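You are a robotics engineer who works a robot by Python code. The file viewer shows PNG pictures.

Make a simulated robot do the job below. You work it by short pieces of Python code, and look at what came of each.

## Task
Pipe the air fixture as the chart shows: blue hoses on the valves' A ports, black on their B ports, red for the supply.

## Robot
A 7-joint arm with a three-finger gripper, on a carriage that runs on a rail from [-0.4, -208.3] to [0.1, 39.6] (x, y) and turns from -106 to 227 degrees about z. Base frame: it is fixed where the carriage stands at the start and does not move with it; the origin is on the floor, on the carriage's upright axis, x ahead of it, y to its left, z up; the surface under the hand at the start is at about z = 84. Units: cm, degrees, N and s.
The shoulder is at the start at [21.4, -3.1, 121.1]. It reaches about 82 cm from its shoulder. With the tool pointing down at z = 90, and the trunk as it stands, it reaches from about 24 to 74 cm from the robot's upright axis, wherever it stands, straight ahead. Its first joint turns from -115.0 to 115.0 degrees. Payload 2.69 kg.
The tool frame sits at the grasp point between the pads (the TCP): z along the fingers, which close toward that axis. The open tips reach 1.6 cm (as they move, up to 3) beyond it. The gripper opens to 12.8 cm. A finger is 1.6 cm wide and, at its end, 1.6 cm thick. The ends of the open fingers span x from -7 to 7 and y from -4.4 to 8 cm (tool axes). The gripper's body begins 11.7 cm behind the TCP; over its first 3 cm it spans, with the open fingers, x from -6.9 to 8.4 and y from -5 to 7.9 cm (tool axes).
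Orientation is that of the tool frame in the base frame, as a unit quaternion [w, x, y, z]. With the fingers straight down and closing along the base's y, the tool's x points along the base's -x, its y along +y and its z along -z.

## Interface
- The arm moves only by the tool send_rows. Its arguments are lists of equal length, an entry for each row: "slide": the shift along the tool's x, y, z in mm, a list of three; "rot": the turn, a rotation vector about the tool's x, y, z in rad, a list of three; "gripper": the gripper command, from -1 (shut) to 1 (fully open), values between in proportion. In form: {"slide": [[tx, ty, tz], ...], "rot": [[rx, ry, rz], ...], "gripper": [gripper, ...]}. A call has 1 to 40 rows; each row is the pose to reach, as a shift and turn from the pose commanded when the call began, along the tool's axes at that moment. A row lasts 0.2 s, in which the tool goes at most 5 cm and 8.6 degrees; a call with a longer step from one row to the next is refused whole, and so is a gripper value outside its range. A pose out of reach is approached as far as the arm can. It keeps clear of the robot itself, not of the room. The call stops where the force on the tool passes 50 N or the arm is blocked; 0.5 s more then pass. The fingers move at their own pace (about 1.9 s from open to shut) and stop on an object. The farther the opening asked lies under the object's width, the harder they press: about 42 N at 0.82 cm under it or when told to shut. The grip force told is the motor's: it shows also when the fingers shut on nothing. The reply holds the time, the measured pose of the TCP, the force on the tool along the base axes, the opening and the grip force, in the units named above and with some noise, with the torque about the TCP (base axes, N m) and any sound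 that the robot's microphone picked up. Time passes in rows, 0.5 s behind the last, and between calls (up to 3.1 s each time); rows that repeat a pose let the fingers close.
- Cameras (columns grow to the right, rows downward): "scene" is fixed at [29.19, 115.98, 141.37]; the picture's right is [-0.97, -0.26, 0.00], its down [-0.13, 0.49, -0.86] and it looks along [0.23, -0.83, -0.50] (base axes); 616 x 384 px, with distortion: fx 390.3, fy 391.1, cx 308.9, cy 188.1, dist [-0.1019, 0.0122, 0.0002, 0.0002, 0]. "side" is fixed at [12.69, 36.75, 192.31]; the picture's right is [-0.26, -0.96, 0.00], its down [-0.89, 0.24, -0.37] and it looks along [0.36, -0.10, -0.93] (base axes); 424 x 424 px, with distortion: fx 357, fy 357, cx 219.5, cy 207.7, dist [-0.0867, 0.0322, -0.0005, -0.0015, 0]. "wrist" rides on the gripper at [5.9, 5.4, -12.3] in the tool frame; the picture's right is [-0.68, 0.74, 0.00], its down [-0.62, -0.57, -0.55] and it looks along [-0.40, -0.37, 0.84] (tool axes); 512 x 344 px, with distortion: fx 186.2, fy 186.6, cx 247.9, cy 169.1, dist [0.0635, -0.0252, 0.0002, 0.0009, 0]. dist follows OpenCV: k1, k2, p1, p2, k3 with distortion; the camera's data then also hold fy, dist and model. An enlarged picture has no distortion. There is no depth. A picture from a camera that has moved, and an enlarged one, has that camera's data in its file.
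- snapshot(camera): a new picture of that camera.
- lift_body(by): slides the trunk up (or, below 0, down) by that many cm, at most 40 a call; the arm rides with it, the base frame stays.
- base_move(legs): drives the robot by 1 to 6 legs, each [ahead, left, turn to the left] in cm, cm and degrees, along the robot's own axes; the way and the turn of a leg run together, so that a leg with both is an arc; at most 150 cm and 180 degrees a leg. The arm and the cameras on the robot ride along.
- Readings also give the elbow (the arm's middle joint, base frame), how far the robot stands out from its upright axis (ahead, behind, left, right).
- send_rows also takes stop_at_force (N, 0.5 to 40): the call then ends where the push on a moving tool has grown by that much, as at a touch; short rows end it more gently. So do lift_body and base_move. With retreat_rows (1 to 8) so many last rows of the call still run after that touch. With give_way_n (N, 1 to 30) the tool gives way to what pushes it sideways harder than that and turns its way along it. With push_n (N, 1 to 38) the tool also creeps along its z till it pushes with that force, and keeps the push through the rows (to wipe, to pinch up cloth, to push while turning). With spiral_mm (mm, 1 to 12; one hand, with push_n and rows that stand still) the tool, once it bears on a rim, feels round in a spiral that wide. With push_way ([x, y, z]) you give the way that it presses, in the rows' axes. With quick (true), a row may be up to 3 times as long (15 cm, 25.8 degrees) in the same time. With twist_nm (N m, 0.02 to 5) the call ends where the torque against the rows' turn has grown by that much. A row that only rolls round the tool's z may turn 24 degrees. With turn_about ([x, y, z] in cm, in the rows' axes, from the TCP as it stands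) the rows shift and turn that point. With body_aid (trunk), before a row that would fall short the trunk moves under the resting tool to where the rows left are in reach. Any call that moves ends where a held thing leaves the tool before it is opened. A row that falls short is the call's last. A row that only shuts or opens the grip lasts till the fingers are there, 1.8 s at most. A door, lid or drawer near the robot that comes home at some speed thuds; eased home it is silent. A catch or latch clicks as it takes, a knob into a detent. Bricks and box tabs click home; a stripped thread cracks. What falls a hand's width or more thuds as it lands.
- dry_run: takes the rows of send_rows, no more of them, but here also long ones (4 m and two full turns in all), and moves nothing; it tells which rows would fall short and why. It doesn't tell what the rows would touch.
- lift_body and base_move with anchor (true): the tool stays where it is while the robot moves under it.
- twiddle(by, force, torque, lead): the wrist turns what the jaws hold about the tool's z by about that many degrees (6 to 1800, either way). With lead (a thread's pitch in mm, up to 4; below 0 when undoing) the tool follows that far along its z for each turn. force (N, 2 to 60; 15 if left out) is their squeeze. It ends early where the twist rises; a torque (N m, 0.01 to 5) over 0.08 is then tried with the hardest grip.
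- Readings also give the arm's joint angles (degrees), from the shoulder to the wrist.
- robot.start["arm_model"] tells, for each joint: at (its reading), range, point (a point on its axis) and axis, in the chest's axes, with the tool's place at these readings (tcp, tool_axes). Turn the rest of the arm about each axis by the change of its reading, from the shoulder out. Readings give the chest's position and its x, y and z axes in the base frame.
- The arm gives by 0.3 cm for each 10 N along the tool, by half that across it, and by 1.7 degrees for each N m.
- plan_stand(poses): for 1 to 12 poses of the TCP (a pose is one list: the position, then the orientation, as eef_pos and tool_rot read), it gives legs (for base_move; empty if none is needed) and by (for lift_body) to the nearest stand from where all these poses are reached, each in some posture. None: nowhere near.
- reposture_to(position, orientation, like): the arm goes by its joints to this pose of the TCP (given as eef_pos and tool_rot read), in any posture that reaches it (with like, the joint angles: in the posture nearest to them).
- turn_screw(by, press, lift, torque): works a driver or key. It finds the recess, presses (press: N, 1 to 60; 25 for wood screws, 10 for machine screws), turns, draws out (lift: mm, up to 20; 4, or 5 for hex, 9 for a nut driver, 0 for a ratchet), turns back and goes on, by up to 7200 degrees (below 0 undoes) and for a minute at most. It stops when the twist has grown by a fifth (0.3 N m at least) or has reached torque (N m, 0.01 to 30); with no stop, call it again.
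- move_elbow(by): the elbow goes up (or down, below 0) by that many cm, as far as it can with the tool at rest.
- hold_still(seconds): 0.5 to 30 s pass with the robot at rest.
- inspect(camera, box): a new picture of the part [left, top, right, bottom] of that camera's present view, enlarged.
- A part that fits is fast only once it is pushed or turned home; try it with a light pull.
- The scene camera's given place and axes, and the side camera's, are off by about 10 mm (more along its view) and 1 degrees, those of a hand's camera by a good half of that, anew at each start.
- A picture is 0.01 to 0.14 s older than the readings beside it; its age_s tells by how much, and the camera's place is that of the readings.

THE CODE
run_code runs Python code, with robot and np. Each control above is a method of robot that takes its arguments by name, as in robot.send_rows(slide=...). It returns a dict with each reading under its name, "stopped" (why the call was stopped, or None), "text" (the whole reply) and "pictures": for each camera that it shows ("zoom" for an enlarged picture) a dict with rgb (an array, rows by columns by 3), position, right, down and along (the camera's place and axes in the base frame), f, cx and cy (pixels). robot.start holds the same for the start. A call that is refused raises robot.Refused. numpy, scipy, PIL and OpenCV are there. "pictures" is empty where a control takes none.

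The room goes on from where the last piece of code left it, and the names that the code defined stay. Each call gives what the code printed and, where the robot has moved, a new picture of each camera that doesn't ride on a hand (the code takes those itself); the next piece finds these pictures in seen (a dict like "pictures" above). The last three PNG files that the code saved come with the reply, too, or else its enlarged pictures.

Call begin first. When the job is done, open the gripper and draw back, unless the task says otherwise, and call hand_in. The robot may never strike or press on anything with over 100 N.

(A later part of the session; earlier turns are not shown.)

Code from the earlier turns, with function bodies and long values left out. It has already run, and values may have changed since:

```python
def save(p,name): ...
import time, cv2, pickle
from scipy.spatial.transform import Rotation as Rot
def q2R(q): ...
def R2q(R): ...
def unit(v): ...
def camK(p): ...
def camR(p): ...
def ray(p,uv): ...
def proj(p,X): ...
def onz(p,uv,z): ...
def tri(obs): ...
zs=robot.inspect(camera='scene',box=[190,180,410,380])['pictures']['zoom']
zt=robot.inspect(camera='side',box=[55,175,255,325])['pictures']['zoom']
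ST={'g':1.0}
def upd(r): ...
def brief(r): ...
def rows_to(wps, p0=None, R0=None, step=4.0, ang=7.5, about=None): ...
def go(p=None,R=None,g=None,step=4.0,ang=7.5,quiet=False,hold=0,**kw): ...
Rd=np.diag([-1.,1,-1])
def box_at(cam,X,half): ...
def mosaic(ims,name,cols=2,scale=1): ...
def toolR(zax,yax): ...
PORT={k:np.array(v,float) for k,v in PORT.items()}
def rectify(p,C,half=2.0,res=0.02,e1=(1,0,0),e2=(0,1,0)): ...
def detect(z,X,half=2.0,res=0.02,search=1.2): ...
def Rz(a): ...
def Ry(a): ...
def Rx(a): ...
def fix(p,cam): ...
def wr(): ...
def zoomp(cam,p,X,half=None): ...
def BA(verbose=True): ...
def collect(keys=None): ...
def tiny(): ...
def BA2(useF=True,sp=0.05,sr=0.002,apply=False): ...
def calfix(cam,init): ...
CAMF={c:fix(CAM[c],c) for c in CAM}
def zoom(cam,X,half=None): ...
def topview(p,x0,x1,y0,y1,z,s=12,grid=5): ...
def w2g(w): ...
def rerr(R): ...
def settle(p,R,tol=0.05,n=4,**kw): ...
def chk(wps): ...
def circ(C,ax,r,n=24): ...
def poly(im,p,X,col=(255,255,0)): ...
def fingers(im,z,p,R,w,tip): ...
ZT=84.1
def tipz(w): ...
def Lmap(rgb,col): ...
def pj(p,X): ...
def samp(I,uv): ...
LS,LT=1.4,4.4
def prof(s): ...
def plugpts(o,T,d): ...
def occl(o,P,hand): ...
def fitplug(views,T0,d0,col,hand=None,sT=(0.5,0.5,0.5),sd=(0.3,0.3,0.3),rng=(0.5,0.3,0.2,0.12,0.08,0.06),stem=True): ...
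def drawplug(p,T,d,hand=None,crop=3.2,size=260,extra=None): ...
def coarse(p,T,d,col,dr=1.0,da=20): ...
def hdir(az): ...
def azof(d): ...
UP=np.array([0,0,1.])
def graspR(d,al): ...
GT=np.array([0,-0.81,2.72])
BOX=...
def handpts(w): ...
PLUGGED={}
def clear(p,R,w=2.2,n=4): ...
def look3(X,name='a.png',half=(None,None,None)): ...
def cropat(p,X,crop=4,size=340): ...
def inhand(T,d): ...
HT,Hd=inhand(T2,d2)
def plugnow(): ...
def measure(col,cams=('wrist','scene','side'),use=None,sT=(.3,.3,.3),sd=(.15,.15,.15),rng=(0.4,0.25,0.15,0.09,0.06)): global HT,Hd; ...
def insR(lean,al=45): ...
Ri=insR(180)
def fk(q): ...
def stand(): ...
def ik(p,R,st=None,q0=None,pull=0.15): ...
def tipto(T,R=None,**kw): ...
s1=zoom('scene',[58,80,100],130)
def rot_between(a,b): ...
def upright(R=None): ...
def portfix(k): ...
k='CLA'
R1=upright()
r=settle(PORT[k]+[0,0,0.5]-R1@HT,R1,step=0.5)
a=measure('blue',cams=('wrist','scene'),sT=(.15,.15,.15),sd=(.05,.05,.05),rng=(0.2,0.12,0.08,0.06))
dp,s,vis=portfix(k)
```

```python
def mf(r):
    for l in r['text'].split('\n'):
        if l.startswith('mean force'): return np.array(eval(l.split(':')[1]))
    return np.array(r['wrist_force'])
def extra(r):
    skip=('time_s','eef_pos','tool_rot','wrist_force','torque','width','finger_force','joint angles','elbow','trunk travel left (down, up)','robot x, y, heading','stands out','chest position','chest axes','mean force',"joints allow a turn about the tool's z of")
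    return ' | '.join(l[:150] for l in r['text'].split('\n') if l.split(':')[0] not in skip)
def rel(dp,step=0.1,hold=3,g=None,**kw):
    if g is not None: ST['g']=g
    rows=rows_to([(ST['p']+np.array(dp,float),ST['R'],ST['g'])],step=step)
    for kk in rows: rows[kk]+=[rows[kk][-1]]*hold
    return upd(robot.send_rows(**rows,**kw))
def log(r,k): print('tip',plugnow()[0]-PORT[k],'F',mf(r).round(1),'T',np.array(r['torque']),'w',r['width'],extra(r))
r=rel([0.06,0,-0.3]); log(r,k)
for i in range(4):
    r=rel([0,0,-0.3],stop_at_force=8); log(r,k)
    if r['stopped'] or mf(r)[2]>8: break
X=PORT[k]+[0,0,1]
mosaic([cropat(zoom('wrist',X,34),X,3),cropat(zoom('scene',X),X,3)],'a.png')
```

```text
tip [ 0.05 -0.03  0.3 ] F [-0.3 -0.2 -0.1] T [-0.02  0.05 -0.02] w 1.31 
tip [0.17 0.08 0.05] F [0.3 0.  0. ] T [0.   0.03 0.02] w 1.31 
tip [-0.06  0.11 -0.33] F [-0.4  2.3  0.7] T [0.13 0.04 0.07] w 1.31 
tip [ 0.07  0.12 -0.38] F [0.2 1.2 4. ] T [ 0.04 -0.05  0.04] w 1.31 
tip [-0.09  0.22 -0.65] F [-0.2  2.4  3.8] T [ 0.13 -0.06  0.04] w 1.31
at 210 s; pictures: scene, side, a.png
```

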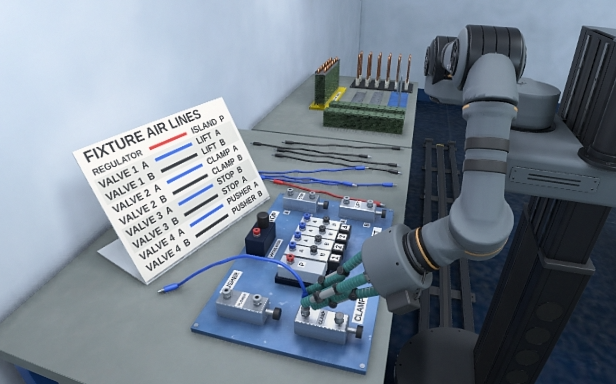

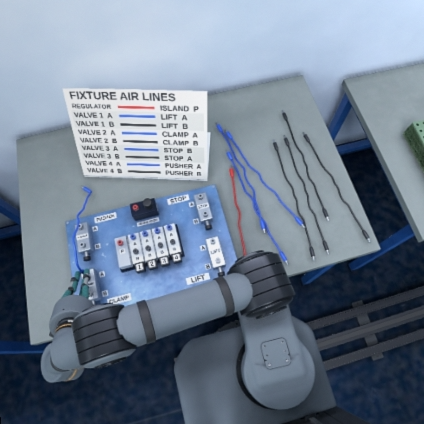

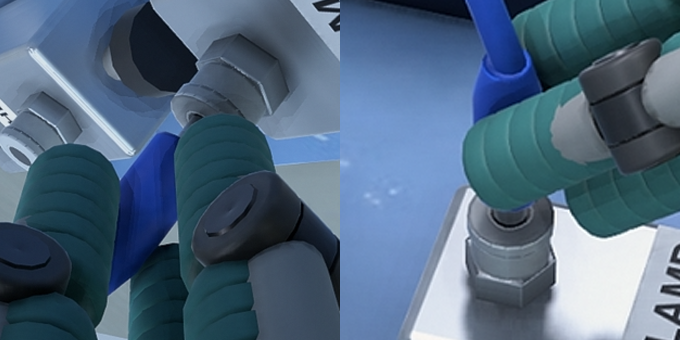

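```python
for i in range(6):
    r=rel([0,0,-0.25],stop_at_force=15); log(r,k)
    if r['stopped'] or mf(r)[2]>18: break
mosaic([cropat(zoom('wrist',X,34),X,3),cropat(zoom('scene',X),X,3)],'a.png')
```

```text
tip [ 0.06  0.18 -0.82] F [0.  2.1 6.7] T [ 0.11 -0.18  0.05] w 1.31 
tip [-0.08  0.18 -0.85] F [0.3 2.2 9.5] T [ 0.07 -0.22  0.06] w 1.31 
tip [-0.06  0.17 -0.98] F [ 0.5  2.  13.5] T [ 0.09 -0.35  0.05] w 1.31 
tip [-0.07  0.11 -1.39] F [ 1.5  2.5 12.1] T [ 0.15 -0.33  0.02] w 1.31 heard: snap
tip [ 0.    0.22 -1.38] F [ 1.3  1.9 16.9] T [ 0.07 -0.46  0.02] w 1.31 
tip [ 0.    0.23 -1.39] F [ 1.6  1.8 21.4] T [ 0.06 -0.53  0.02] w 1.36
at 224 s; pictures: scene, side, a.png
```

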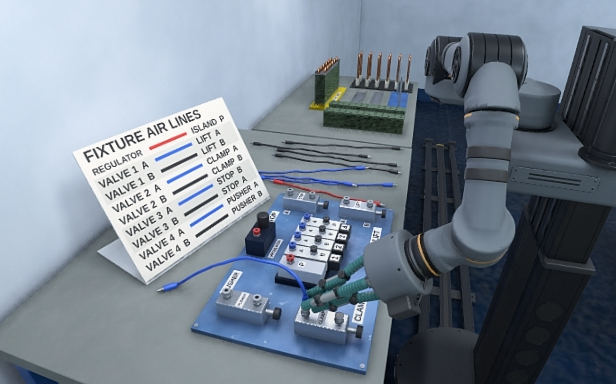

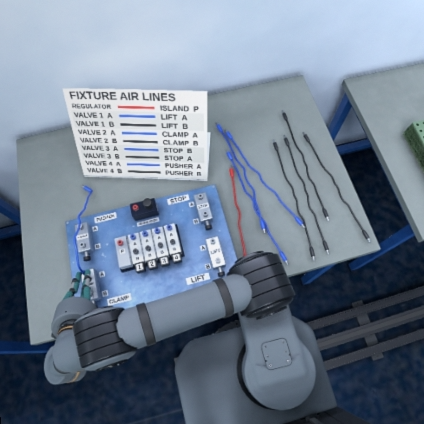

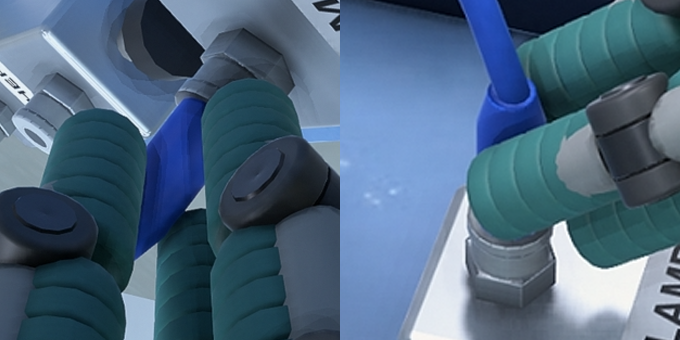

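```python
r=rel([0,0,1.0],step=0.3); log(r,k)
r=rel([0,0,0.4],stop_at_force=8); log(r,k)
if mf(r)[2]>-3: r=rel([0,0,0.2],stop_at_force=8); log(r,k)
f=mf(r); r=rel([0,0,f[2]/22]); log(r,k)
r=rel([0,0,0],g=w2g(2.5),hold=2); log(r,k)
r=rel(-ST['R'][:,2]*4+[0,0,0.5],step=0.7,hold=1); log(r,k)
r=rel(-ST['R'][:,2]*3+[0,0,8],step=2,hold=1)
PLUGGED['CLA']='blue'
mosaic([cropat(zoom('scene',X),X,4),zoom('scene',[58,72,90],70)],'a.png')
```

```text
tip [-0.06  0.18 -1.45] F [-1.   3.4 -2.5] T [0.15 0.07 0.08] w 1.31 
tip [-0.06  0.18 -1.45] F [-1.   2.8 -7.5] T [0.13 0.21 0.07] w 1.31 
tip [-0.05  0.17 -1.44] F [-1.4  2.8 -2.4] T [0.13 0.07 0.05] w 1.31 
tip [ 0.    0.06 -1.31] F [-0.4  0.7 -0.6] T [ 0.02 -0.02  0.  ] w 2.51 
tip [-2.86  0.09  1.72] F [ 0.2 -0.2  0.1] T [ 0.    0.02 -0.02] w 2.51
at 236 s; pictures: scene, side, a.png
```

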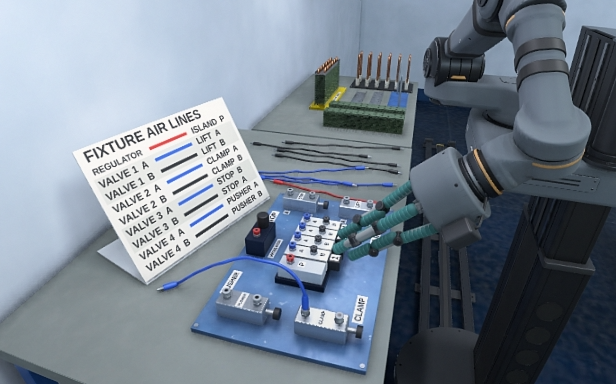

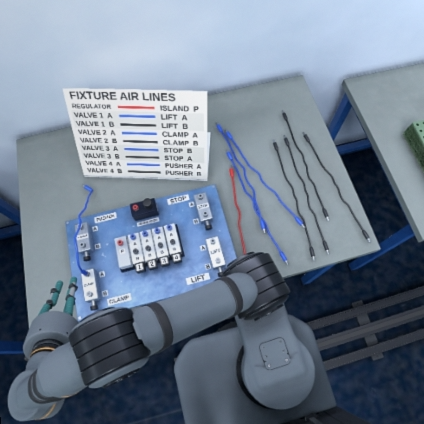

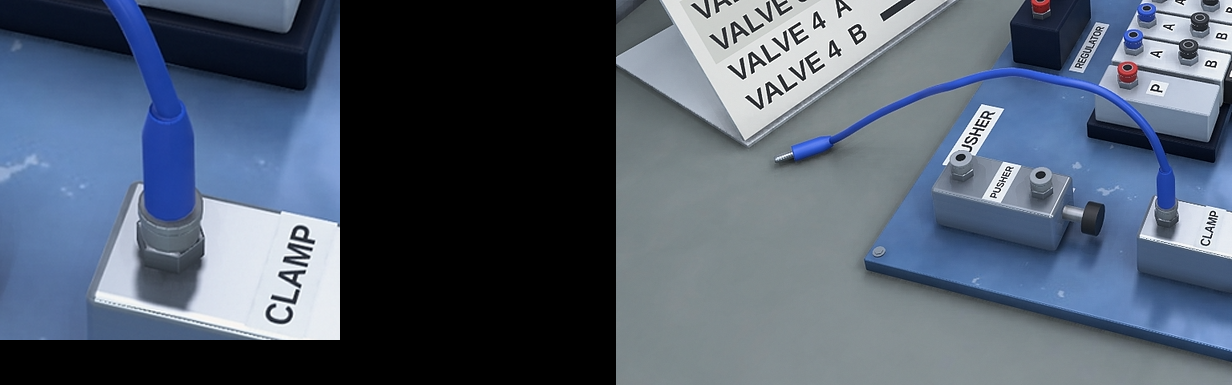

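```python
def pdir(az,pitch): return np.cos(np.radians(pitch))*hdir(az)-np.sin(np.radians(pitch))*UP
def pitchof(d): return float(np.degrees(np.arcsin(-d[2])))
def coarse3(views,C,az0,col,dr=2.0,da=60,pitches=(0,10,20,30,45),z0=ZT,dzs=(0,)):
    Ls=[Lmap(p['rgb'],col) for p in views]; best=(-9,None,None); s=np.arange(LS+0.15,LT,0.4)
    pin=np.array([(a,b*prof(a)) for a in s for b in (-0.7,0,0.7)]); pout=np.array([(a,b*(prof(a)+0.25)) for a in s for b in (-1,1)]+[(LS-0.5,b) for b in (-.4,0,.4)]*2+[(LT+0.5,b) for b in (-.6,.6)]*2)
    g=np.arange(-dr,dr+.01,0.2); G=np.array([(a,b,0) for a in g for b in g])
    for az in np.arange(az0-da,az0+da+1,8):
      for pt in pitches:
        for dz in dzs:
            dd=pdir(az,pt); sp,cp=np.sin(np.radians(pt)),np.cos(np.radians(pt))
            Ts=np.array(C,float)+G+2.4*dd; Ts[:,2]=z0+dz+max(0.6*cp-LS*sp,0.25*cp); sc=0
            for p,L in zip(views,Ls):
                n=unit(np.cross(dd,np.array(C)-p['position']))
                f=lambda Q: samp(L,pj(p,Ts[:,None]-Q[None,:,0:1]*dd+Q[None,:,1:2]*n)).mean(1)
                sc=sc+f(pin)-f(pout)
            i=sc.argmax()
            if sc[i]>best[0]: best=(sc[i],Ts[i].copy(),dd)
    return best[1],best[2],best[0]/len(views)
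def findplug(C,az,col,cams=('scene','side'),dr=2.0,da=60,sT=(.5,.5,.3),sd=(.3,.3,.2),**kw):
    C=np.array(C,float); V=[zoom(c,C,45 if c=='wrist' else None) for c in cams]; V=[v for v in V if v is not None]
    T,d,sc=coarse3(V,C,az,col,dr,da,**kw); hand=(ST['p'],ST['R'],ST['r']['width']) if np.linalg.norm(ST['p']-C)<25 else None
    T,d,info=fitplug(V,T,d,col,hand,sT,sd,rng=(0.35,0.25,0.15,0.09,0.06))
    print('found',T,'az %.1f pitch %.1f score %.2f'%(azof(d),pitchof(d),sc),info)
    return T,d,[drawplug(v,T,d,hand) for v in V]
C,e=tri([(CAMF['scene'],(169,286)),(CAMF['side'],(88,188))]); print(C,e)
T,d,a=findplug(C,0,'blue'); mosaic(a,'a.png')
for al in (45,):
    Rg=graspR(d,al); pg=T-3.1*d-Rg@GT; print(pg,clear(pg,Rg),ik(pg,Rg))
```

```text
[72.18 66.85 84.68] [0.021755178064359233, 0.02175517806437884]
found [73.98 68.64 84.7 ] az 43.9 pitch 0.5 score 0.96 {'n': 132, 'rms': 0.012}
[70.79 65.57 87.23] [(1.9, 'table', 'A'), (2.32, 'chart', 'Atip'), (4.5, 'reg', 'body'), (4.62, 'REG', 'body')] (array([ 24.9 , -66.06,  90.06,  44.  ,  59.33,   3.34,  26.48]), 2.2806577708386406e-14)
at 236 s; pictures: a.png
```

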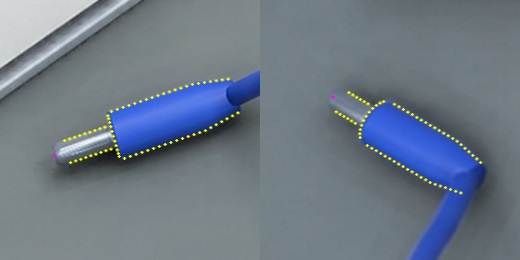

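```python
for st in ((38,0,120),(38,0,116),(33,0,118),(38,0,124)):
    print(st,'pick',ik(pg,Rg,st))
    for lean in (20,0,-25):
        R=insR(lean); p=PORT['2A']-[0,0,1.4]-R@np.array([0,1.4,4.9]); print('   ',lean,*ik(p,R,st),clear(p,R,1.6,5) if st[2]==120 else '')
```

```text
(38, 0, 120) pick (array([  8.29, -33.07,  66.77,  94.27, -22.18, -31.53, 111.51]), 1.1640589521791346e-14)
    20 [-17.07  -0.4   82.14  31.97 -58.85 143.93  30.59] 8.72114854656527e-05 [(0.59, '2A', 'Ctip'), (1.28, 'isl', 'Ctip'), (1.56, '1A', 'Btip'), (1.84, '3A', 'Atip'), (3.13, 'REG', 'C')]
    0 [-10.09  -0.89  79.1   38.92 -42.33 135.05  49.69] 5.7791752543442104e-08 [(0.59, '2A', 'Ctip'), (1.29, 'isl', 'Ctip'), (1.59, '1A', 'Btip'), (1.59, '3A', 'Atip'), (1.83, 'knob', 'C')]
    -25 [ -1.69  -1.43  69.21  62.18 -15.82 109.51  75.41] 2.8396664093401982e-14 [(0.59, '2A', 'Ctip'), (1.28, 'isl', 'Ctip'), (1.59, '3A', 'Atip'), (1.77, 'knob', 'C'), (1.94, '1A', 'Btip')]
(38, 0, 116) pick (array([ 48.19, -80.73,  73.21,  60.99,  74.91,   9.44,   2.31]), 4.286189925925302e-14)
    20 [-17.09  -0.36  75.89  36.08 -62.7  148.7   26.69] 2.036386297654733e-05 
    0 [ -9.86  -1.2   73.27  42.   -45.83 140.17  46.49] 1.8892313704899236e-08 
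    -25 [ -0.27  -3.32  63.73  63.86 -18.05 114.5   74.46] 1.6679738233005023e-14 
(33, 0, 118) pick (array([ 40.13, -77.07,  78.24,  54.41,  56.91,   6.64,  24.89]), 4.203653678862579e-14)
    20 [ -21.12   -0.18   84.86   19.5   -99.57 -164.     -9.19] 2.8922586549814877 
    0 [-13.67  -1.63  83.07  24.87 -54.36 155.23  39.86] 0.012507201374430395 
    -25 [ -5.09  -2.84  67.41  60.8  -13.86 111.85  78.82] 1.9055493948217974e-14 
(38, 0, 124) pick (array([ -7.33, -11.48,  72.77,  94.45, -22.87, -38.68, 109.8 ]), 2.6800994443698017e-14)
    20 [-17.06  -0.4   92.25  19.01 -63.85 150.09  25.53] 0.062213796835651244 
    0 [-10.48  -0.38  87.04  30.97 -42.46 135.1   49.54] 2.782142150575905e-05 
    -25 [ -2.    -1.02  75.52  58.43 -14.23 106.17  76.13] 2.023785115482355e-14
at 236 s; pictures: none, as the robot has not moved
```

```python
print('knob',tri([(fix(zs,'scene'),(239,65)),(fix(zt,'side'),(198,110))]))
def tostand(y,z=None):
    y0,h0,z0=stand()
    if z is not None and z>z0+0.7: upd(robot.lift_body(by=float(z-z0)))
    if abs(y-y0)>1.5 or abs(h0)>3:
        r=upd(robot.base_move(legs=[[0,float(y-y0),float(-h0)]]))
        if r['stopped']: brief(r)
    if z is not None and z<z0-0.7:
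        r=upd(robot.lift_body(by=float(z-z0),anchor=True))
        if r['stopped']: brief(r)
    print('stand',stand(),ST['p'])
def repost(p,R,like=None):
    if like is None: like=ik(p,R)[0]
    r=upd(robot.reposture_to(position=[float(x) for x in p],orientation=R2q(R),like=[float(x) for x in like])); brief(r); return r
r=go([42,62,120],Rz(60)@Rd,g=w2g(2.3))
tostand(38,122)
pa=pg+[-6,-5,31]
print(ik(pa,Rg),clear(pa,Rg))
repost([55,55,120],Rg,ik([55,55,120],Rg,q0=[-7,-11,60,94,-22,-20,110])[0])
print(chk([(pg+[-2,-2,14],Rg,0),(pg+[0,0,6],Rg,0),(pg,Rg,0)]))
for dp in ([-2,-2,14],[0,0,6]): print(clear(pg+dp,Rg))
r=go(pg+[-2,-2,14],Rg,hold=2)
```

```text
knob (array([58.33, 47.84, 92.66]), [0.005240143138925977, 0.005240143138935206])
pos [ 41.84  62.01 120.06] F [ 0.5 -0.1  0.3] T [0.03 0.02 0.02] w 2.31 gf 0.0 stop None J [  1.8 -62.7  28.1  70.6 -29.7  97.3 -29.5]
   | joints allow a turn about the tool's z of: [200.0, -140.0]
stand (38.3, 0.3, 122.3) [ 41.37  72.96 120.03]
(array([ 26.48, -53.12,  19.57, 104.07,  37.64,  20.33,  31.19]), 5.795167812965548e-13) [(9.0, 'table', 'Ctip'), (21.53, 'chart', 'Atip'), (25.46, 'knob', 'Atip'), (25.97, 'REG', 'Atip')]
pos [ 54.98  55.11 119.92] F [-0.3  0.7  0. ] T [-0.04  0.01  0.04] w 2.31 gf 0.1 stop None J [ 51.1 -82.8   9.1 114.9  30.7  17.3  42.8]
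every row is in reach
[(9.0, 'table', 'Ctip'), (10.45, 'chart', 'Atip'), (13.1, 'PUA', 'Btip'), (13.25, 'PU', 'Btip')]
[(5.25, 'chart', 'Atip'), (7.9, 'table', 'A'), (8.43, 'plate', 'B'), (8.78, 'REG', 'body')]
pos [ 68.69  63.59 101.46] F [-0.2  0.6  1. ] T [-0.01 -0.02 -0.02] w 2.31 gf 0.1 stop None J [ 53.8 -85.5  58.5  73.1  58.2  11.2  17.7]
   | mean force: [0.43, 0.11, -0.2] | joints allow a turn about the tool's z of: [240.0, -220.0]
at 246 s; pictures: scene, side
```

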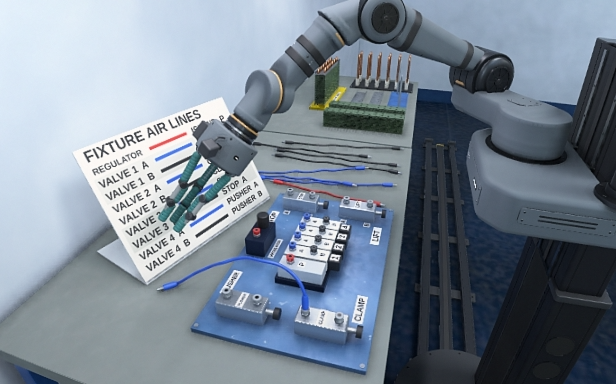

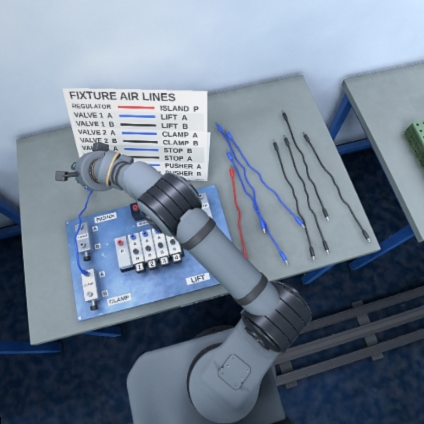

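```python
BOX['knob']=([56.7,46.2,85],[60,49.5,92.8])
def approach(T,d,col,al=45,s=3.1,cams=('wrist','scene'),h=1.6,use_fit=True):
    global Rg,pg
    Rg=graspR(d,al); pg=T-s*d-Rg@GT
    r=go(pg+[0,0,5],Rg,step=2,quiet=True); r=settle(pg+[0,0,h],Rg,tol=0.1,n=2,step=1)
    V=[zoom(c,T-2*d,40 if c=='wrist' else None) for c in cams]; V=[v for v in V if v is not None]; hand=(ST['p'],ST['R'],r['width'])
    T2,d2,info=fitplug(V,T,d,col,hand,(.3,.3,.05),(.1,.1,.05),rng=(0.5,0.3,0.2,0.1,0.06))
    print('before',T,'az %.1f'%azof(d),'now',T2,'az %.1f pitch %.1f'%(azof(d2),pitchof(d2)),info,'F',mf(r))
    return T2,d2,[drawplug(v,T2,d2,hand) for v in V]
def grasp(T,d,col,al=45,s=3.1,follow=0.25,cams=('wrist','scene'),touch=True):
    global HT,Hd
    Rg=graspR(d,al); pg=T-s*d-Rg@GT
    r=settle(pg+[0,0,1.3],Rg,tol=0.08,n=3,step=1)
    r=rel([0,0,-1.8 if touch else -1.3],step=0.12,hold=0 if touch else 2,stop_at_force=4); print('touch',ST['p']-pg,bool(r['stopped']))
    p0=ST['p'].copy(); R0=ST['R'].copy(); f=follow if touch else 0
    wps=[(p0+[0,0,-f/2],R0,ST['g'])]+[(p0+[0,0,-f],R0,-1)]*4
    r=upd(robot.send_rows(**rows_to(wps))); ST['g']=-1; print('closed w',r['width'],'F',mf(r),extra(r))
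    HT,Hd=inhand(T,d); HT[0]=0
    r=rel([0,0,3],step=1); print('lifted w',r['width'],'F',mf(r),extra(r))
    return measure(col,cams)
T2,d2,a=approach(T,d,'blue')
if np.linalg.norm(T2-T)<0.3:
    a+=grasp(T,d,'blue')
mosaic(a,'a.png',cols=4)
```

```text
before [73.98 68.64 84.7 ] az 43.9 now [74.01 68.58 84.66] az 40.6 pitch 2.1 {'n': 80, 'rms': 0.022} F [ 0.02 -0.21  0.08]
touch [0.16 0.1  0.1 ] True
closed w 1.47 F [ 0.25 -0.71  2.08] 
lifted w 1.43 F [-0.07  0.12 -0.11] 
plug [73.85 68.63 87.89] [0.66 0.75 0.07] {'n': 32, 'rms': 0.022} in hand [0.09 1.51 4.56] [0.08 0.75 0.65]
at 258 s; pictures: scene, side, a.png
```

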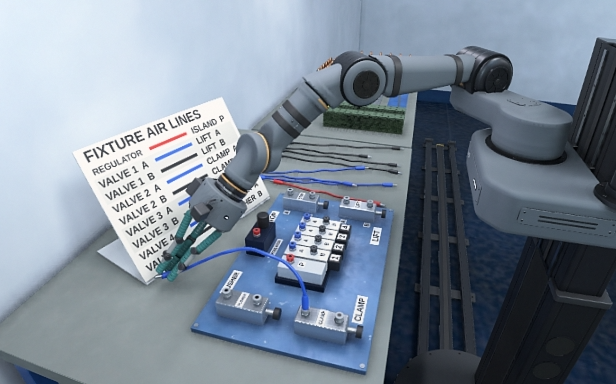

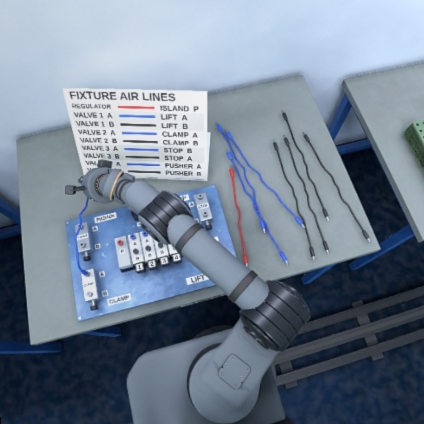

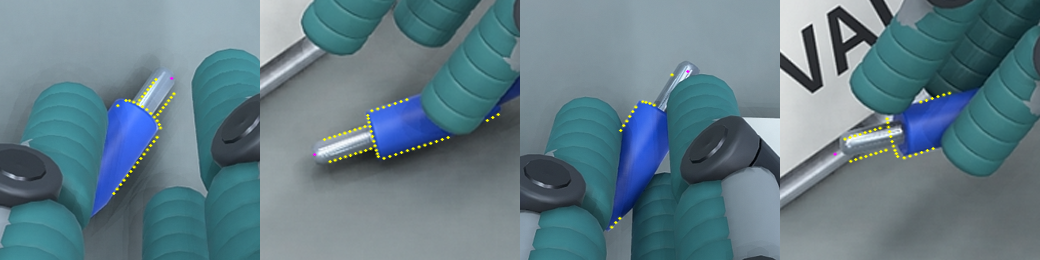

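```python
def occl(o,P,hand):
    if hand is None: return np.zeros(len(P),bool)
    p,R,w=hand; rho=w/2+0.8; t=tipz(w); ol=R.T@(o-p); Pl=(P-p)@R
    D=ol-Pl; D/=np.linalg.norm(D,axis=1)[:,None]; S=Pl[:,None,:]+D[:,None,:]*np.arange(0.0,12,0.15)[None,:,None]
    m=np.zeros(len(P),bool)
    for a in np.radians([90,210,330]):
        z=S[...,2]; rr=np.interp(z,[t-14,t-8],[3.3,rho]); k=0.35*((abs(z-(t-4))<0.9)|(abs(z-(t-8))<0.9))
        m|=((np.hypot(S[...,0]-(rr+k)*np.cos(a),S[...,1]-(rr+k)*np.sin(a))<0.80+k)&(z<t-0.03)).any(1)
    return m
def green(c): return (c[...,1]>c[...,0]*1.35+5)&(c[...,1]>c[...,2]*0.85)
def fitplug(views,T0,d0,col,hand=None,sT=(0.5,0.5,0.5),sd=(0.3,0.3,0.3),rng=(0.5,0.3,0.2,0.12,0.08,0.06),stem=True,start=None):
    T0=np.array(T0,float); d0=unit(d0); T,d=(T0.copy(),d0.copy()) if start is None else start
    for p in views:
        if p.get('_c')!=col: p['_L']=Lmap(p['rgb'],col); p['_G']=cv2.GaussianBlur(p['rgb'].astype(np.float32),(0,0),0.8); p['_c']=col
    off=np.zeros(3); so=max([p.get('so',0) for p in views]+[1e-4])
    for rg in rng:
        M=[]; tot=0
        for vi,p in enumerate(views):
            L,G=p['_L'],p['_G']; isw=p.get('so',0)>0; o=np.array(p['position']); P,N,K=plugpts(o,T+off*isw,d)
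            ok=~occl(o,P-(0 if isw else 0),hand)
            uv=pj(p,P); ok&=(uv[:,0]>3)&(uv[:,1]>3)&(uv[:,0]<L.shape[1]-3)&(uv[:,1]<L.shape[0]-3)
            ts=np.linspace(-rg,rg,41); h=max(0.03,1.3*np.linalg.norm(T-o)/p['f'])
            A=pj(p,P[:,None]+N[:,None]*(ts-h)[None,:,None]); B=pj(p,P[:,None]+N[:,None]*(ts+h)[None,:,None])
            GA,GB=samp(G,A),samp(G,B); E=samp(L,A)-samp(L,B); E2=np.linalg.norm(GA-GB,axis=-1)/100
            E=np.where((K==2)[:,None],np.clip(E2*1.5,0,0.8)*(stem and rg<0.13)*~green(GA)*~green(GB),E*(0.6+np.clip(E2,0,1.5)*0.4)*np.where(green(GB),0.55,1)); E=E*(1-0.25*(ts/rg)**2)
            j=E.argmax(1); e=E.max(1); ok&=(e>0.2)&(j>0)&(j<40)
            for i in np.where(ok)[0]: M.append((P[i]-off*isw,N[i],ts[j[i]],min(e[i],0.8)*(0.7 if K[i]==2 else 1),isw,vi))
        if len(M)<6: return T,d,dict(n=len(M),rms=9,q=0)
        P,N,t,w,iw,vis=[np.array([m[i] for m in M]) for i in range(6)]
        C=T-2.4*d; s=(P-C)@d; J=np.c_[N,N*s[:,None],N*iw[:,None]]; x=np.zeros(9); sig=0.03+rg*0.1
        Wp=np.diag(np.r_[1/np.array(sT),1/np.array(sd),np.ones(3)/so]); b0=np.r_[(T0-2.4*d0)-C,d0-d,-off]
        for it in range(8):
            r=t-J@x; ww=w/sig/np.sqrt(1+(r/(sig*(3 if it==0 else 1)))**2)**(2 if it>2 else 1)
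            x=np.linalg.lstsq(np.r_[J*ww[:,None],Wp,[np.r_[0,0,0,d*100,0,0,0]]],np.r_[t*ww,Wp@b0,0],rcond=None)[0]
        d=unit(d+x[3:6]); T=C+x[:3]+2.4*d; off=off+x[6:]
    r=t-J@x
    for p in views: p['off']=off*(p.get('so',0)>0)
    q=float(np.sum(w*np.exp(-(r/0.03)**2))-0.5*np.sum((Wp@(x-b0))**2)*0.5)
    return T,d,dict(n=[int((vis==i).sum()) for i in range(len(views))],rms=round(float(np.sqrt(np.mean(r**2))),3),q=round(q,1),off=off.round(2))
def multifit(V,T,d,col,hand,sT,sd,rng,n=7,spread=0.12):
    rs=np.random.RandomState(0); best=None
    for i in range(n):
        d1=unit(d+rs.randn(3)*spread*(i>0)); T1=T-2.9*d+2.9*d1+rs.randn(3)*0.08*(i>0)
        o=fitplug(V,T,d,col,hand,sT,sd,rng,start=(T1,d1))
        if best is None or o[2]['q']>best[2]['q']: best=o
    for p in V: p['off']=best[2].get('off',np.zeros(3))*(p.get('so',0)>0)
    return best
def measure(col,cams=('wrist','scene'),k=None,sT=(.2,.2,.2),sd=(.15,.15,.15),rng=(0.35,0.2,0.12,0.08,0.06),n=7,use=None):
    global HT,Hd,LV
    T,d=plugnow(); X=T-1.5*d; V=[]; hand=(ST['p'],ST['R'],ST['r']['width']); note=''
    for c in cams:
        v=zoom(c,X,34 if c=='wrist' else None)
        if v is None: continue
        if c=='wrist':
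            v['so']=0.08
        V.append(v)
    U=[v for i,v in enumerate(V) if use is None or i in use]; LV=V
    T2,d2,info=multifit(U,T,d,col,hand,sT,sd,rng,n); HT,Hd=inhand(T2,d2)
    if k is not None:
        note=f' vs port {T2-PORT[k]}'
        if cams[0]=='wrist':
            P,s,vis=detect(V[0],PORT[k],half=2.0,search=0.6); u=unit(PORT[k]-V[0]['position']); e=P-PORT[k]; e-=u*(e@u)
            o=info.get('off',np.zeros(3)); note+=f' port seen by wrist off {e} s={s:.2f}; plug off {o-u*(o@u)}'
    print('plug',T2,d2,info,'hand',HT,Hd,note)
    ex=None if k is None else circ(PORT[k],UP,0.37,12)
    return [drawplug(v,T2+v.get('off',0),d2,hand,extra=ex) for v in V]
def pathchk(wps,w=1.6):
    rows=rows_to([(p,R,0) for p,R in wps],step=2,ang=6); worst={}
    for sl,ro in zip(rows['slide'],rows['rot']):
        p=ST['p']+ST['R']@np.array(sl)/10; R=ST['R']@Rot.from_rotvec(ro).as_matrix()
        for c,nm,part in clear(p,R,w,3):
            if nm not in worst or c<worst[nm][0]: worst[nm]=(c,part)
    print(sorted([(v[0],k,v[1]) for k,v in worst.items()])[:4], chk([(p,R,0) for p,R in wps]))
def slerp(R0,R1,t): return R0@Rot.from_rotvec(Rot.from_matrix(R0.T@R1).as_rotvec()*t).as_matrix()
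def tipwps(L): return [(np.array(T,float)-R@HT,R) for T,R in L]
a=measure('blue')
Ri=insR(-15); R0=ST['R'].copy()
W=tipwps([([70,66,96],R0),([62,61,102],slerp(R0,Ri,0.3)),([54,55,102],slerp(R0,Ri,0.7)),([49.5,51,99],Ri),(PORT['2A']+[0,0,3],Ri)])
pathchk(W); mosaic(a,'a.png')
```

```text
plug [73.76 68.69 88.14] [0.62 0.77 0.18] {'n': [22, 27], 'rms': 0.013, 'q': 27.7, 'off': array([0., 0., 0.])} hand [0.2  1.67 4.36] [0.13 0.82 0.56] 
[(3.71, '2A', 'Ctip'), (4.29, '3A', 'Ctip'), (4.83, 'knob', 'C'), (5.16, 'chart', 'Atip')] every row is in reach
at 258 s; pictures: scene, side, a.png
```

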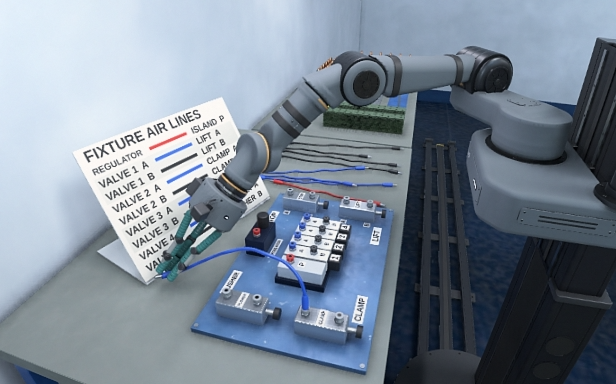

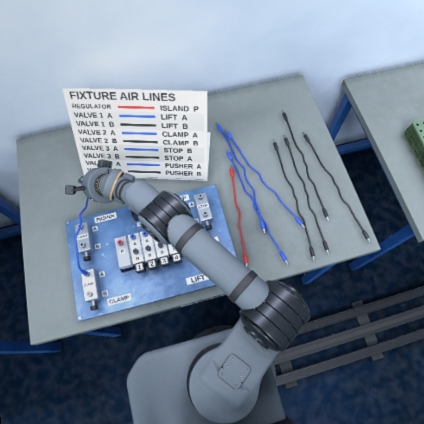

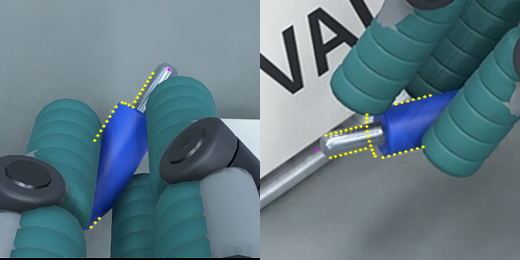

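```python
for p,R in W[:-1]: r=go(p,R,step=1.5,ang=5,quiet=True)
r=rel([0,0,0]); brief(r)
a=measure('blue',sd=(.25,.25,.25),n=12); mosaic(a,'a.png')
R1=upright(); print(clear(PORT['2A']-[0,0,1.5]-R1@HT,R1,1.5,6), ik(PORT['2A']-[0,0,1.5]-R1@HT,R1))
```

```text
pos [ 51.36  50.15 103.24] F [-0.2 -0.9  0.3] T [0.   0.03 0.  ] w 1.43 gf 41.9 stop None J [  0.4  -8.5  64.   56.1 -29.3 128.2  64.5]
   | mean force: [0.21, -0.3, -0.19] | joints allow a turn about the tool's z of: [140.0, -230.0]
plug [49.79 50.92 99.31] [ 0.23  0.08 -0.97] {'n': [28, 48], 'rms': 0.014, 'q': 43.8, 'off': array([ 0.01,  0.05, -0.03])} hand [0.33 1.59 3.98] [0.14 0.83 0.54] 
[(-0.16, '2A', 'Ctip'), (0.33, 'chart', 'body'), (0.34, 'knob', 'C'), (0.45, 'isl', 'Ctip'), (1.12, '1A', 'Btip'), (1.39, '3A', 'Atip')] (array([  5.68, -15.34,  97.1 ,  14.69, -62.95, 164.  ,  38.16]), 2.9371693528170764)
at 267 s; pictures: scene, side, a.png
```

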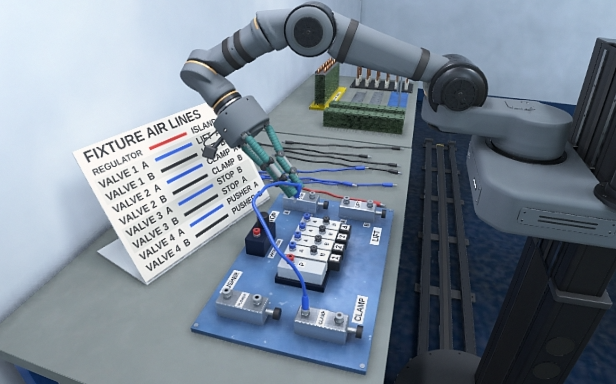

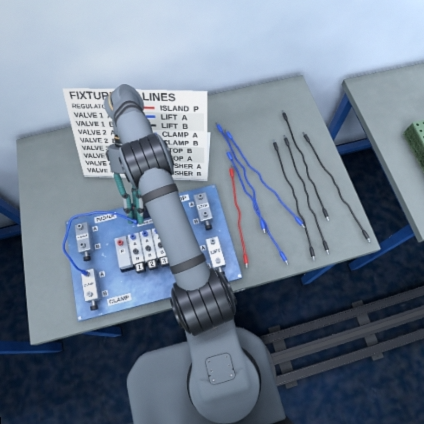

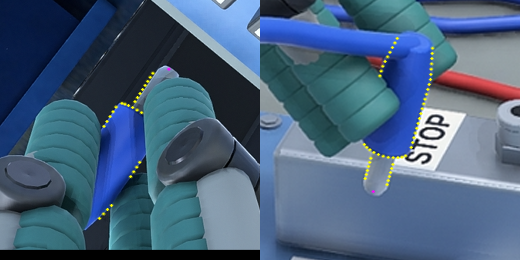

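```python
def leanR(az):
    R=upright(); b=-R[:,2]; return Rz(az-azof(b))@R
def scan(k,leans,st=None,cont=True):
    q=np.array(ST['r']['joint angles'])
    for az in leans:
        R=leanR(az); p=PORT[k]-[0,0,1.4]-R@HT; q,e=ik(p,R,st,q0=q if cont else None)
        print(az,q.round(0),round(e,1),[c for c in clear(p,R,1.5,6) if c[1]!=k and c[1]!='isl'][:3])
scan('2A',range(-15,-181,-15))
```

```text
-15 [  7. -15.  98.  14. -58. 164.  44.] 1.9 [(0.41, 'chart', 'body'), (0.44, 'knob', 'C'), (1.27, '1A', 'Btip')]
-30 [  3.  -2.  92.  30. -29. 141.  71.] 0.0 [(0.3, 'chart', 'body'), (0.55, 'knob', 'C'), (1.25, '3A', 'Ctip')]
-45 [  6.   1.  79.  61.  -3. 109.  87.] 0.0 [(0.71, '3A', 'Ctip'), (1.82, 'knob', 'C'), (2.01, '1A', 'Btip')]
-60 [ 8.  3. 72. 83. 14. 90. 92.] 0.0 [(0.17, '3A', 'Ctip'), (1.88, '4A', 'C'), (2.39, '2B', 'Atip')]
-75 [ 11.   5.  67. 101.  32.  76.  89.] 0.0 [(-0.16, '3A', 'Ctip'), (1.08, '4A', 'C'), (2.17, '2B', 'Atip')]
-90 [ 12.   9.  64. 119.  52.  66.  79.] 0.0 [(-0.22, '3A', 'Ctip'), (0.98, '4A', 'C'), (1.72, 'STA', 'cam')]
-105 [  6.  23.  64. 133.  70.  65.  61.] 0.0 [(0.05, '3A', 'Ctip'), (0.89, 'STB', 'cam'), (1.23, '3B', 'C')]
-120 [ -8.  49.  67. 143.  81.  67.  46.] 0.0 [(0.38, '3B', 'C'), (0.67, '3A', 'Ctip'), (2.0, '4B', 'C')]
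-135 [-27.  78.  69. 147.  86.  72.  37.] 0.1 [(0.11, '3B', 'C'), (1.31, '3A', 'Ctip'), (1.32, '2B', 'C')]
-150 [-50. 101.  69. 147.  94.  83.  36.] 0.6 [(0.26, '3B', 'C'), (0.49, '2B', 'C'), (1.3, '3A', 'Btip')]
-165 [-72. 108.  70. 147. 107. 103.  38.] 1.3 [(-0.12, '2B', 'C'), (1.11, '3B', 'C'), (1.14, '3A', 'Btip')]
-180 [-84.  96.  70. 147. 129. 119.  51.] 1.9 [(-0.15, '2B', 'C'), (1.09, '3A', 'Btip'), (1.4, '1B', 'C')]
at 267 s; pictures: none, as the robot has not moved
```

```python
def align(k,col,az,h=0.6,cams=('wrist','scene'),it=3,tilt=2.0):
    for i in range(it):
        R1=leanR(az); hh=h+(1.4 if np.linalg.norm(plugnow()[0]-PORT[k])>4 else 0)
        r=settle(PORT[k]+[0,0,hh]-R1@HT,R1,step=1.0 if hh>h else 0.5,ang=4,tol=0.07,n=3)
        a=measure(col,cams,k,sT=(.15,.15,.15),sd=(.08,.08,.08),rng=(0.25,0.15,0.1,0.06),n=5)
        T,d=plugnow(); e=T-PORT[k]
        if hh==h and np.hypot(e[0],e[1])<0.12 and np.degrees(np.arccos(-d[2]))<tilt: break
    print('lean %.0f alpha %.0f'%(azof(-ST['R'][:,2]),np.degrees(np.arccos(Hd[2]))),clear(ST['p']-[0,0,1.4+e[2]],ST['R'],1.5,4),'F',mf(ST['r']))
    return a
R1=leanR(-45); W=tipwps([(PORT['2A']+[0,0,5],R1),(PORT['2A']+[0,0,-1.4],R1)]); pathchk(W)
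r=go(*W[0],step=1.5,ang=4)
a=align('2A','blue',-45); mosaic(a,'a.png')
```

```text
[(-0.15, '2A', 'Ctip'), (0.51, 'isl', 'Ctip'), (0.71, '3A', 'Ctip'), (4.86, 'chart', 'body')] every row is in reach
pos [ 51.06  48.8  100.01] F [ 0.5  0.3 -0.4] T [-0.03 -0.01  0.02] w 1.43 gf 41.9 stop None J [  2.4   4.4  67.7  69.6  -6.2 113.5  86.9]
   | joints allow a turn about the tool's z of: [90.0, -270.0]
plug [49.24 50.57 93.22] [-0.01 -0.02 -1.  ] {'n': [28, 57], 'rms': 0.013, 'q': 44.3, 'off': array([ 0.03,  0.05, -0.03])} hand [0.3  1.6  4.16] [0.11 0.84 0.54]  vs port [-0.09  0.08  1.95] port seen by wrist off [ 0.04  0.04 -0.04] s=0.74; plug off [ 0.04  0.05 -0.03]
plug [49.27 50.36 91.88] [ 0.01 -0.01 -1.  ] {'n': [32, 51], 'rms': 0.015, 'q': 43.0, 'off': array([ 0.06,  0.09, -0.09])} hand [0.38 1.64 4.16] [0.11 0.84 0.53]  vs port [-0.06 -0.13  0.61] port seen by wrist off [ 0.05  0.04 -0.08] s=0.68; plug off [ 0.07  0.08 -0.09]
plug [49.43 50.4  91.99] [ 0. -0. -1.] {'n': [32, 46], 'rms': 0.014, 'q': 40.4, 'off': array([ 0.01, -0.01, -0.05])} hand [0.39 1.72 3.97] [0.11 0.84 0.52]  vs port [ 0.1  -0.09  0.71] port seen by wrist off [-0.01 -0.06 -0.07] s=0.68; plug off [ 0.01 -0.01 -0.05]
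lean -45 alpha 58 [(-0.03, '2A', 'Ctip'), (0.63, 'isl', 'Ctip'), (0.67, '3A', 'Ctip'), (1.83, 'knob', 'C')] F [ 0.01 -0.25 -0.17]
at 277 s; pictures: scene, side, a.png
```

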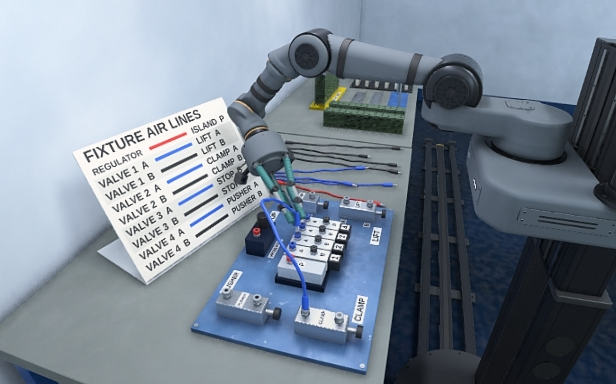

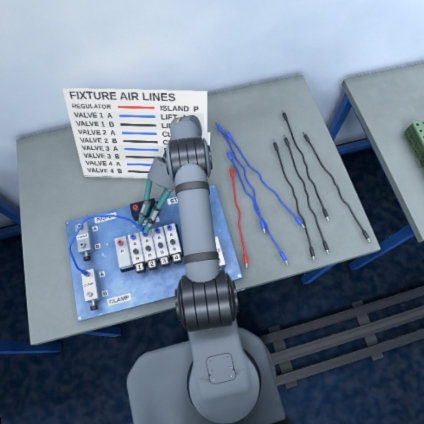

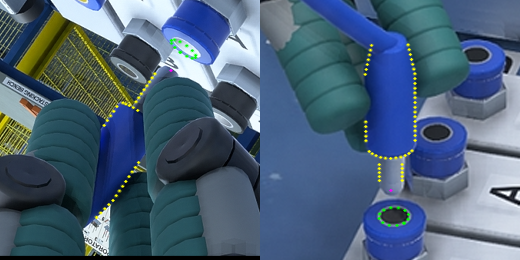

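```python
def enter(k):
    e=plugnow()[0]-PORT[k]; r=rel([-e[0],-e[1],-(e[2]-0.2)],step=0.15); log(r,k)
    e=plugnow()[0]-PORT[k]; c=np.where(abs(e[:2])>0.06,-e[:2]*0.7,0)
    r=rel([c[0],c[1],-0.75-(e[2]-0.2)],step=0.1,stop_at_force=7); log(r,k)
    return (plugnow()[0]-PORT[k])[2]<-0.25
def push(k,fmax=24,n=8):
    snap='snap' in ST['r']['text']
    for i in range(n):
        if snap: break
        r=rel([0,0,-0.3],stop_at_force=15); log(r,k); snap='snap' in r['text']
        if r['stopped'] or mf(r)[2]>fmax: break
    if snap and mf(ST['r'])[2]<12: r=rel([0,0,-0.25],stop_at_force=15); log(r,k)
    return snap
k='2A'
if enter(k): print(push(k))
X=PORT[k]+[0,0,1]
mosaic([cropat(zoom('wrist',X,34),X,3,260),cropat(zoom('scene',X),X,3,260)],'a.png')
```

```text
tip [ 0.03 -0.07  0.22] F [ 0.3 -0.2 -0.2] T [ 0.03 -0.03  0.  ] w 1.43 
tip [ 0.16 -0.   -0.44] F [ 2.2 -0.   3.8] T [ 0.11 -0.01 -0.03] w 1.43 
tip [ 0.15 -0.14 -0.82] F [-1.  -0.4  3.7] T [0.07 0.07 0.03] w 1.43 
tip [ 0.18 -0.08 -0.84] F [1.8 1.4 6.7] T [ 0.16  0.02 -0.06] w 1.43 
tip [ 0.08 -0.16 -0.91] F [ 1.2 -1.4 11. ] T [0.17 0.18 0.02] w 1.43 
tip [ 0.17 -0.18 -1.06] F [ 0.6 -1.1 14.6] T [0.26 0.21 0.03] w 1.43 
tip [ 0.19 -0.07 -1.36] F [ 0.7 -1.7 18.2] T [0.3  0.23 0.  ] w 1.48 heard: snap
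True
at 288 s; pictures: scene, side, a.png
```

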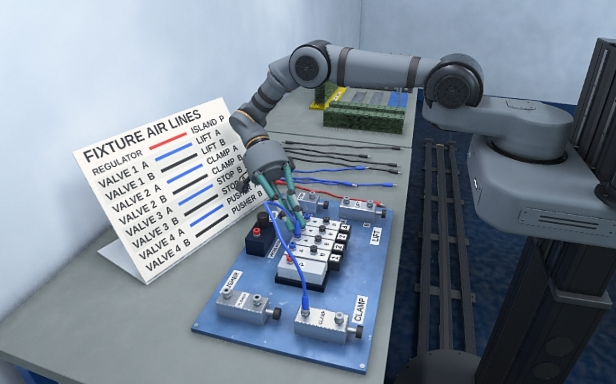

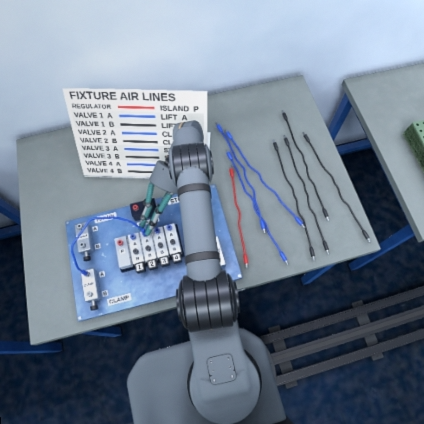

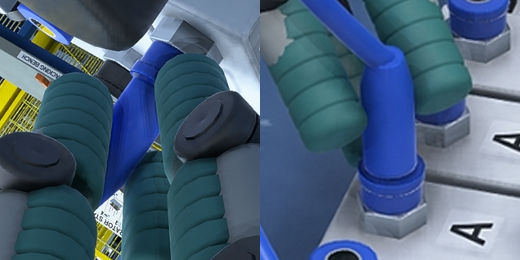

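```python
def tug(k):
    f=mf(ST['r'])[2]; z0=plugnow()[0][2]
    r=rel([0,0,max(0,f/19)],step=0.3); log(r,k)
    for i in range(3):
        if mf(r)[2]<-3.5: break
        r=rel([0,0,0.25],stop_at_force=8); log(r,k)
        if plugnow()[0][2]-z0>0.4: break
    ok=mf(r)[2]<-3.5 and plugnow()[0][2]-z0<0.3
    r=rel([0,0,min(0,mf(r)[2]/19)],hold=1); print('holds' if ok else 'NOT HOLDING'); return ok
def letgo(k,col,w=2.3,back=4,up=None):
    r=rel([0,0,0.1],g=w2g(w),hold=2)
    r=rel(-ST['R'][:,2]*back+[0,0,0.7],step=0.7,hold=2,stop_at_force=8); print('back F',mf(r),extra(r)); PLUGGED[k]=col
    if up is not None: r=rel(up,step=2,hold=2,stop_at_force=10); print('up F',mf(r),extra(r))
if tug(k): letgo(k,'blue',up=[0,-3,10])
r=go([52,25,112],Rz(-60)@Rd,step=3)
a=zoom('scene',[50,58,93],70); b=zoom('side',[50,58,93],55)
mosaic([a,b],'a.png')
```

```text
tip [ 0.2  -0.06 -1.32] F [ -0.9  -1.2 -12. ] T [-0.3  -0.2   0.04] w 1.46 
holds
back F [ 0.03 -0.1   0.05] 
up F [-0.18 -0.04  0.38] 
pos [ 52.1   24.89 112.09] F [-0.3 -0.3 -0.3] T [ 0.01  0.   -0.03] w 2.33 gf 0.0 stop None J [ 27.7 -17.1  14.9 106.  -19.3  69.4  30.1]
   | joints allow a turn about the tool's z of: [150.0, -210.0]
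at 302 s; pictures: scene, side, a.png
```

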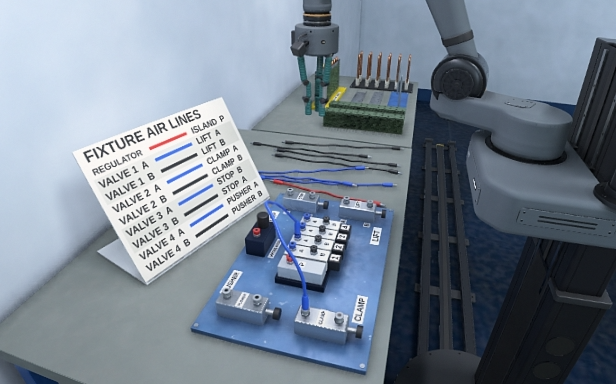

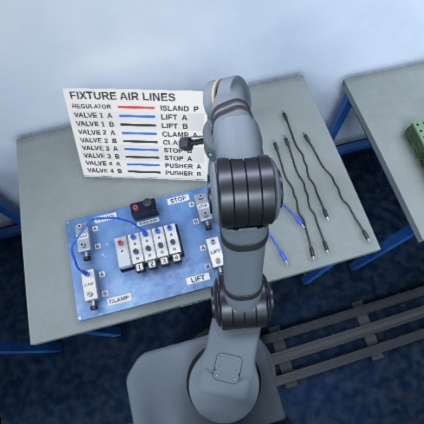

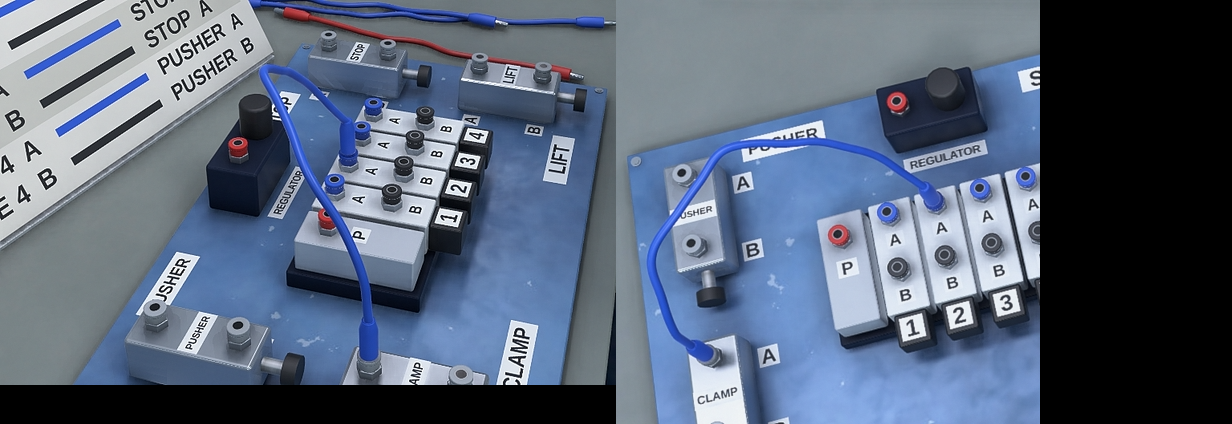

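```python
def tug(k):
    z0=plugnow()[0][2]; r=ST['r']
    for i in range(7):
        f=mf(r)[2]
        if f<-3.5 or plugnow()[0][2]-z0>0.45: break
        r=rel([0,0,max(0.15,(f+2)/36)],step=0.3,stop_at_force=None) if False else rel([0,0,max(0.15,(f+2)/36)],step=0.3)
    log(r,k); ok=mf(r)[2]<-3.5 and plugnow()[0][2]-z0<0.35
    r=rel([0,0,min(0,mf(r)[2]/30)],hold=1); print('holds' if ok else 'NOT HOLDING'); return ok
def nomhand(al,s=3.2):
    a=np.radians(al); dd=np.array([0,np.sin(a),np.cos(a)]); return GT-[0,0,0.1]+s*dd,dd
def scan0(k,leans,st,als=(42,56)):
    for az in leans:
        for al in als:
            R=insR(az,al); p=PORT[k]-[0,0,1.4]-R@nomhand(al)[0]; q,e=ik(p,R,st)
            print(az,al,q.round(0),round(e,1),[c for c in clear(p,R,1.5,7) if c[1]!=k and c[1]!='isl'][:3])
scan0('REG',(-120,-135,-150,-165),(15,0,124))
r=go([50,20,118],Rz(-60)@Rd,quiet=True); tostand(14,124)
T,d,a=findplug([65.5,19.1,84.7],-8,'red',dr=1.2,da=24,pitches=(0,)); mosaic(a,'a.png')
Rg=graspR(d,40); pg=T-3.2*d-Rg@GT; print(clear(pg,Rg),ik(pg,Rg))
```

```text
-120 42 [ -7. -26.  54. 121. -20. -43. -74.] 0.0 [(-0.53, 'knob', 'Ctip'), (1.39, 'reg', 'Ctip'), (4.51, '2Aplug', 'A')]
-120 56 [-29.  14.  65. 126. -20. -75. -77.] 0.0 [(-0.67, 'knob', 'Ctip'), (0.91, 'reg', 'Ctip'), (2.95, 'STA', 'cam')]
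-135 42 [ 16. -65.  56. 111.  15. -34. -83.] 0.0 [(-0.18, 'knob', 'Ctip'), (1.39, 'reg', 'Ctip'), (4.06, '2Aplug', 'C')]
-135 56 [ 35. -87.  67. 105.  23. -56. -77.] 0.0 [(-0.15, 'knob', 'Ctip'), (0.91, 'reg', 'Ctip'), (3.02, '2Aplug', 'A')]
-150 42 [-19. -29.  53. 127.  31. -49. -77.] 0.0 [(0.37, 'knob', 'Btip'), (1.39, 'reg', 'Ctip'), (2.41, '2Aplug', 'C')]
-150 56 [ -9. -47.  65. 128.  46. -80. -61.] 0.0 [(0.27, 'knob', 'Btip'), (0.91, 'reg', 'Ctip'), (1.6, '2Aplug', 'C')]
-165 42 [-44.  -0.  53. 126.  43. -48. -79.] 0.0 [(0.25, 'knob', 'Btip'), (1.38, '2Aplug', 'C'), (1.39, 'reg', 'Ctip')]
-165 56 [-48.   1.  65. 130.  52. -81. -58.] 0.0 [(-0.1, '2Aplug', 'C'), (0.22, 'knob', 'Btip'), (0.91, 'reg', 'Ctip')]
stand (13.73, -0.2, 123.81) [ 49.61  -4.5  119.52]
found [67.67 18.76 84.71] az -7.6 pitch 1.1 score 0.99 {'n': [64, 65], 'rms': 0.017, 'q': 64.3, 'off': array([0., 0., 0.])}
[(1.68, 'table', 'B'), (2.95, 'plate', 'B'), (5.52, 'chart', 'Btip'), (6.25, 'STB', 'body')] (array([-59.12,  68.97,  72.4 , 116.22,  16.33, -67.52, 108.06]), 3.375154449113885e-14)
at 306 s; pictures: scene, side, a.png
```

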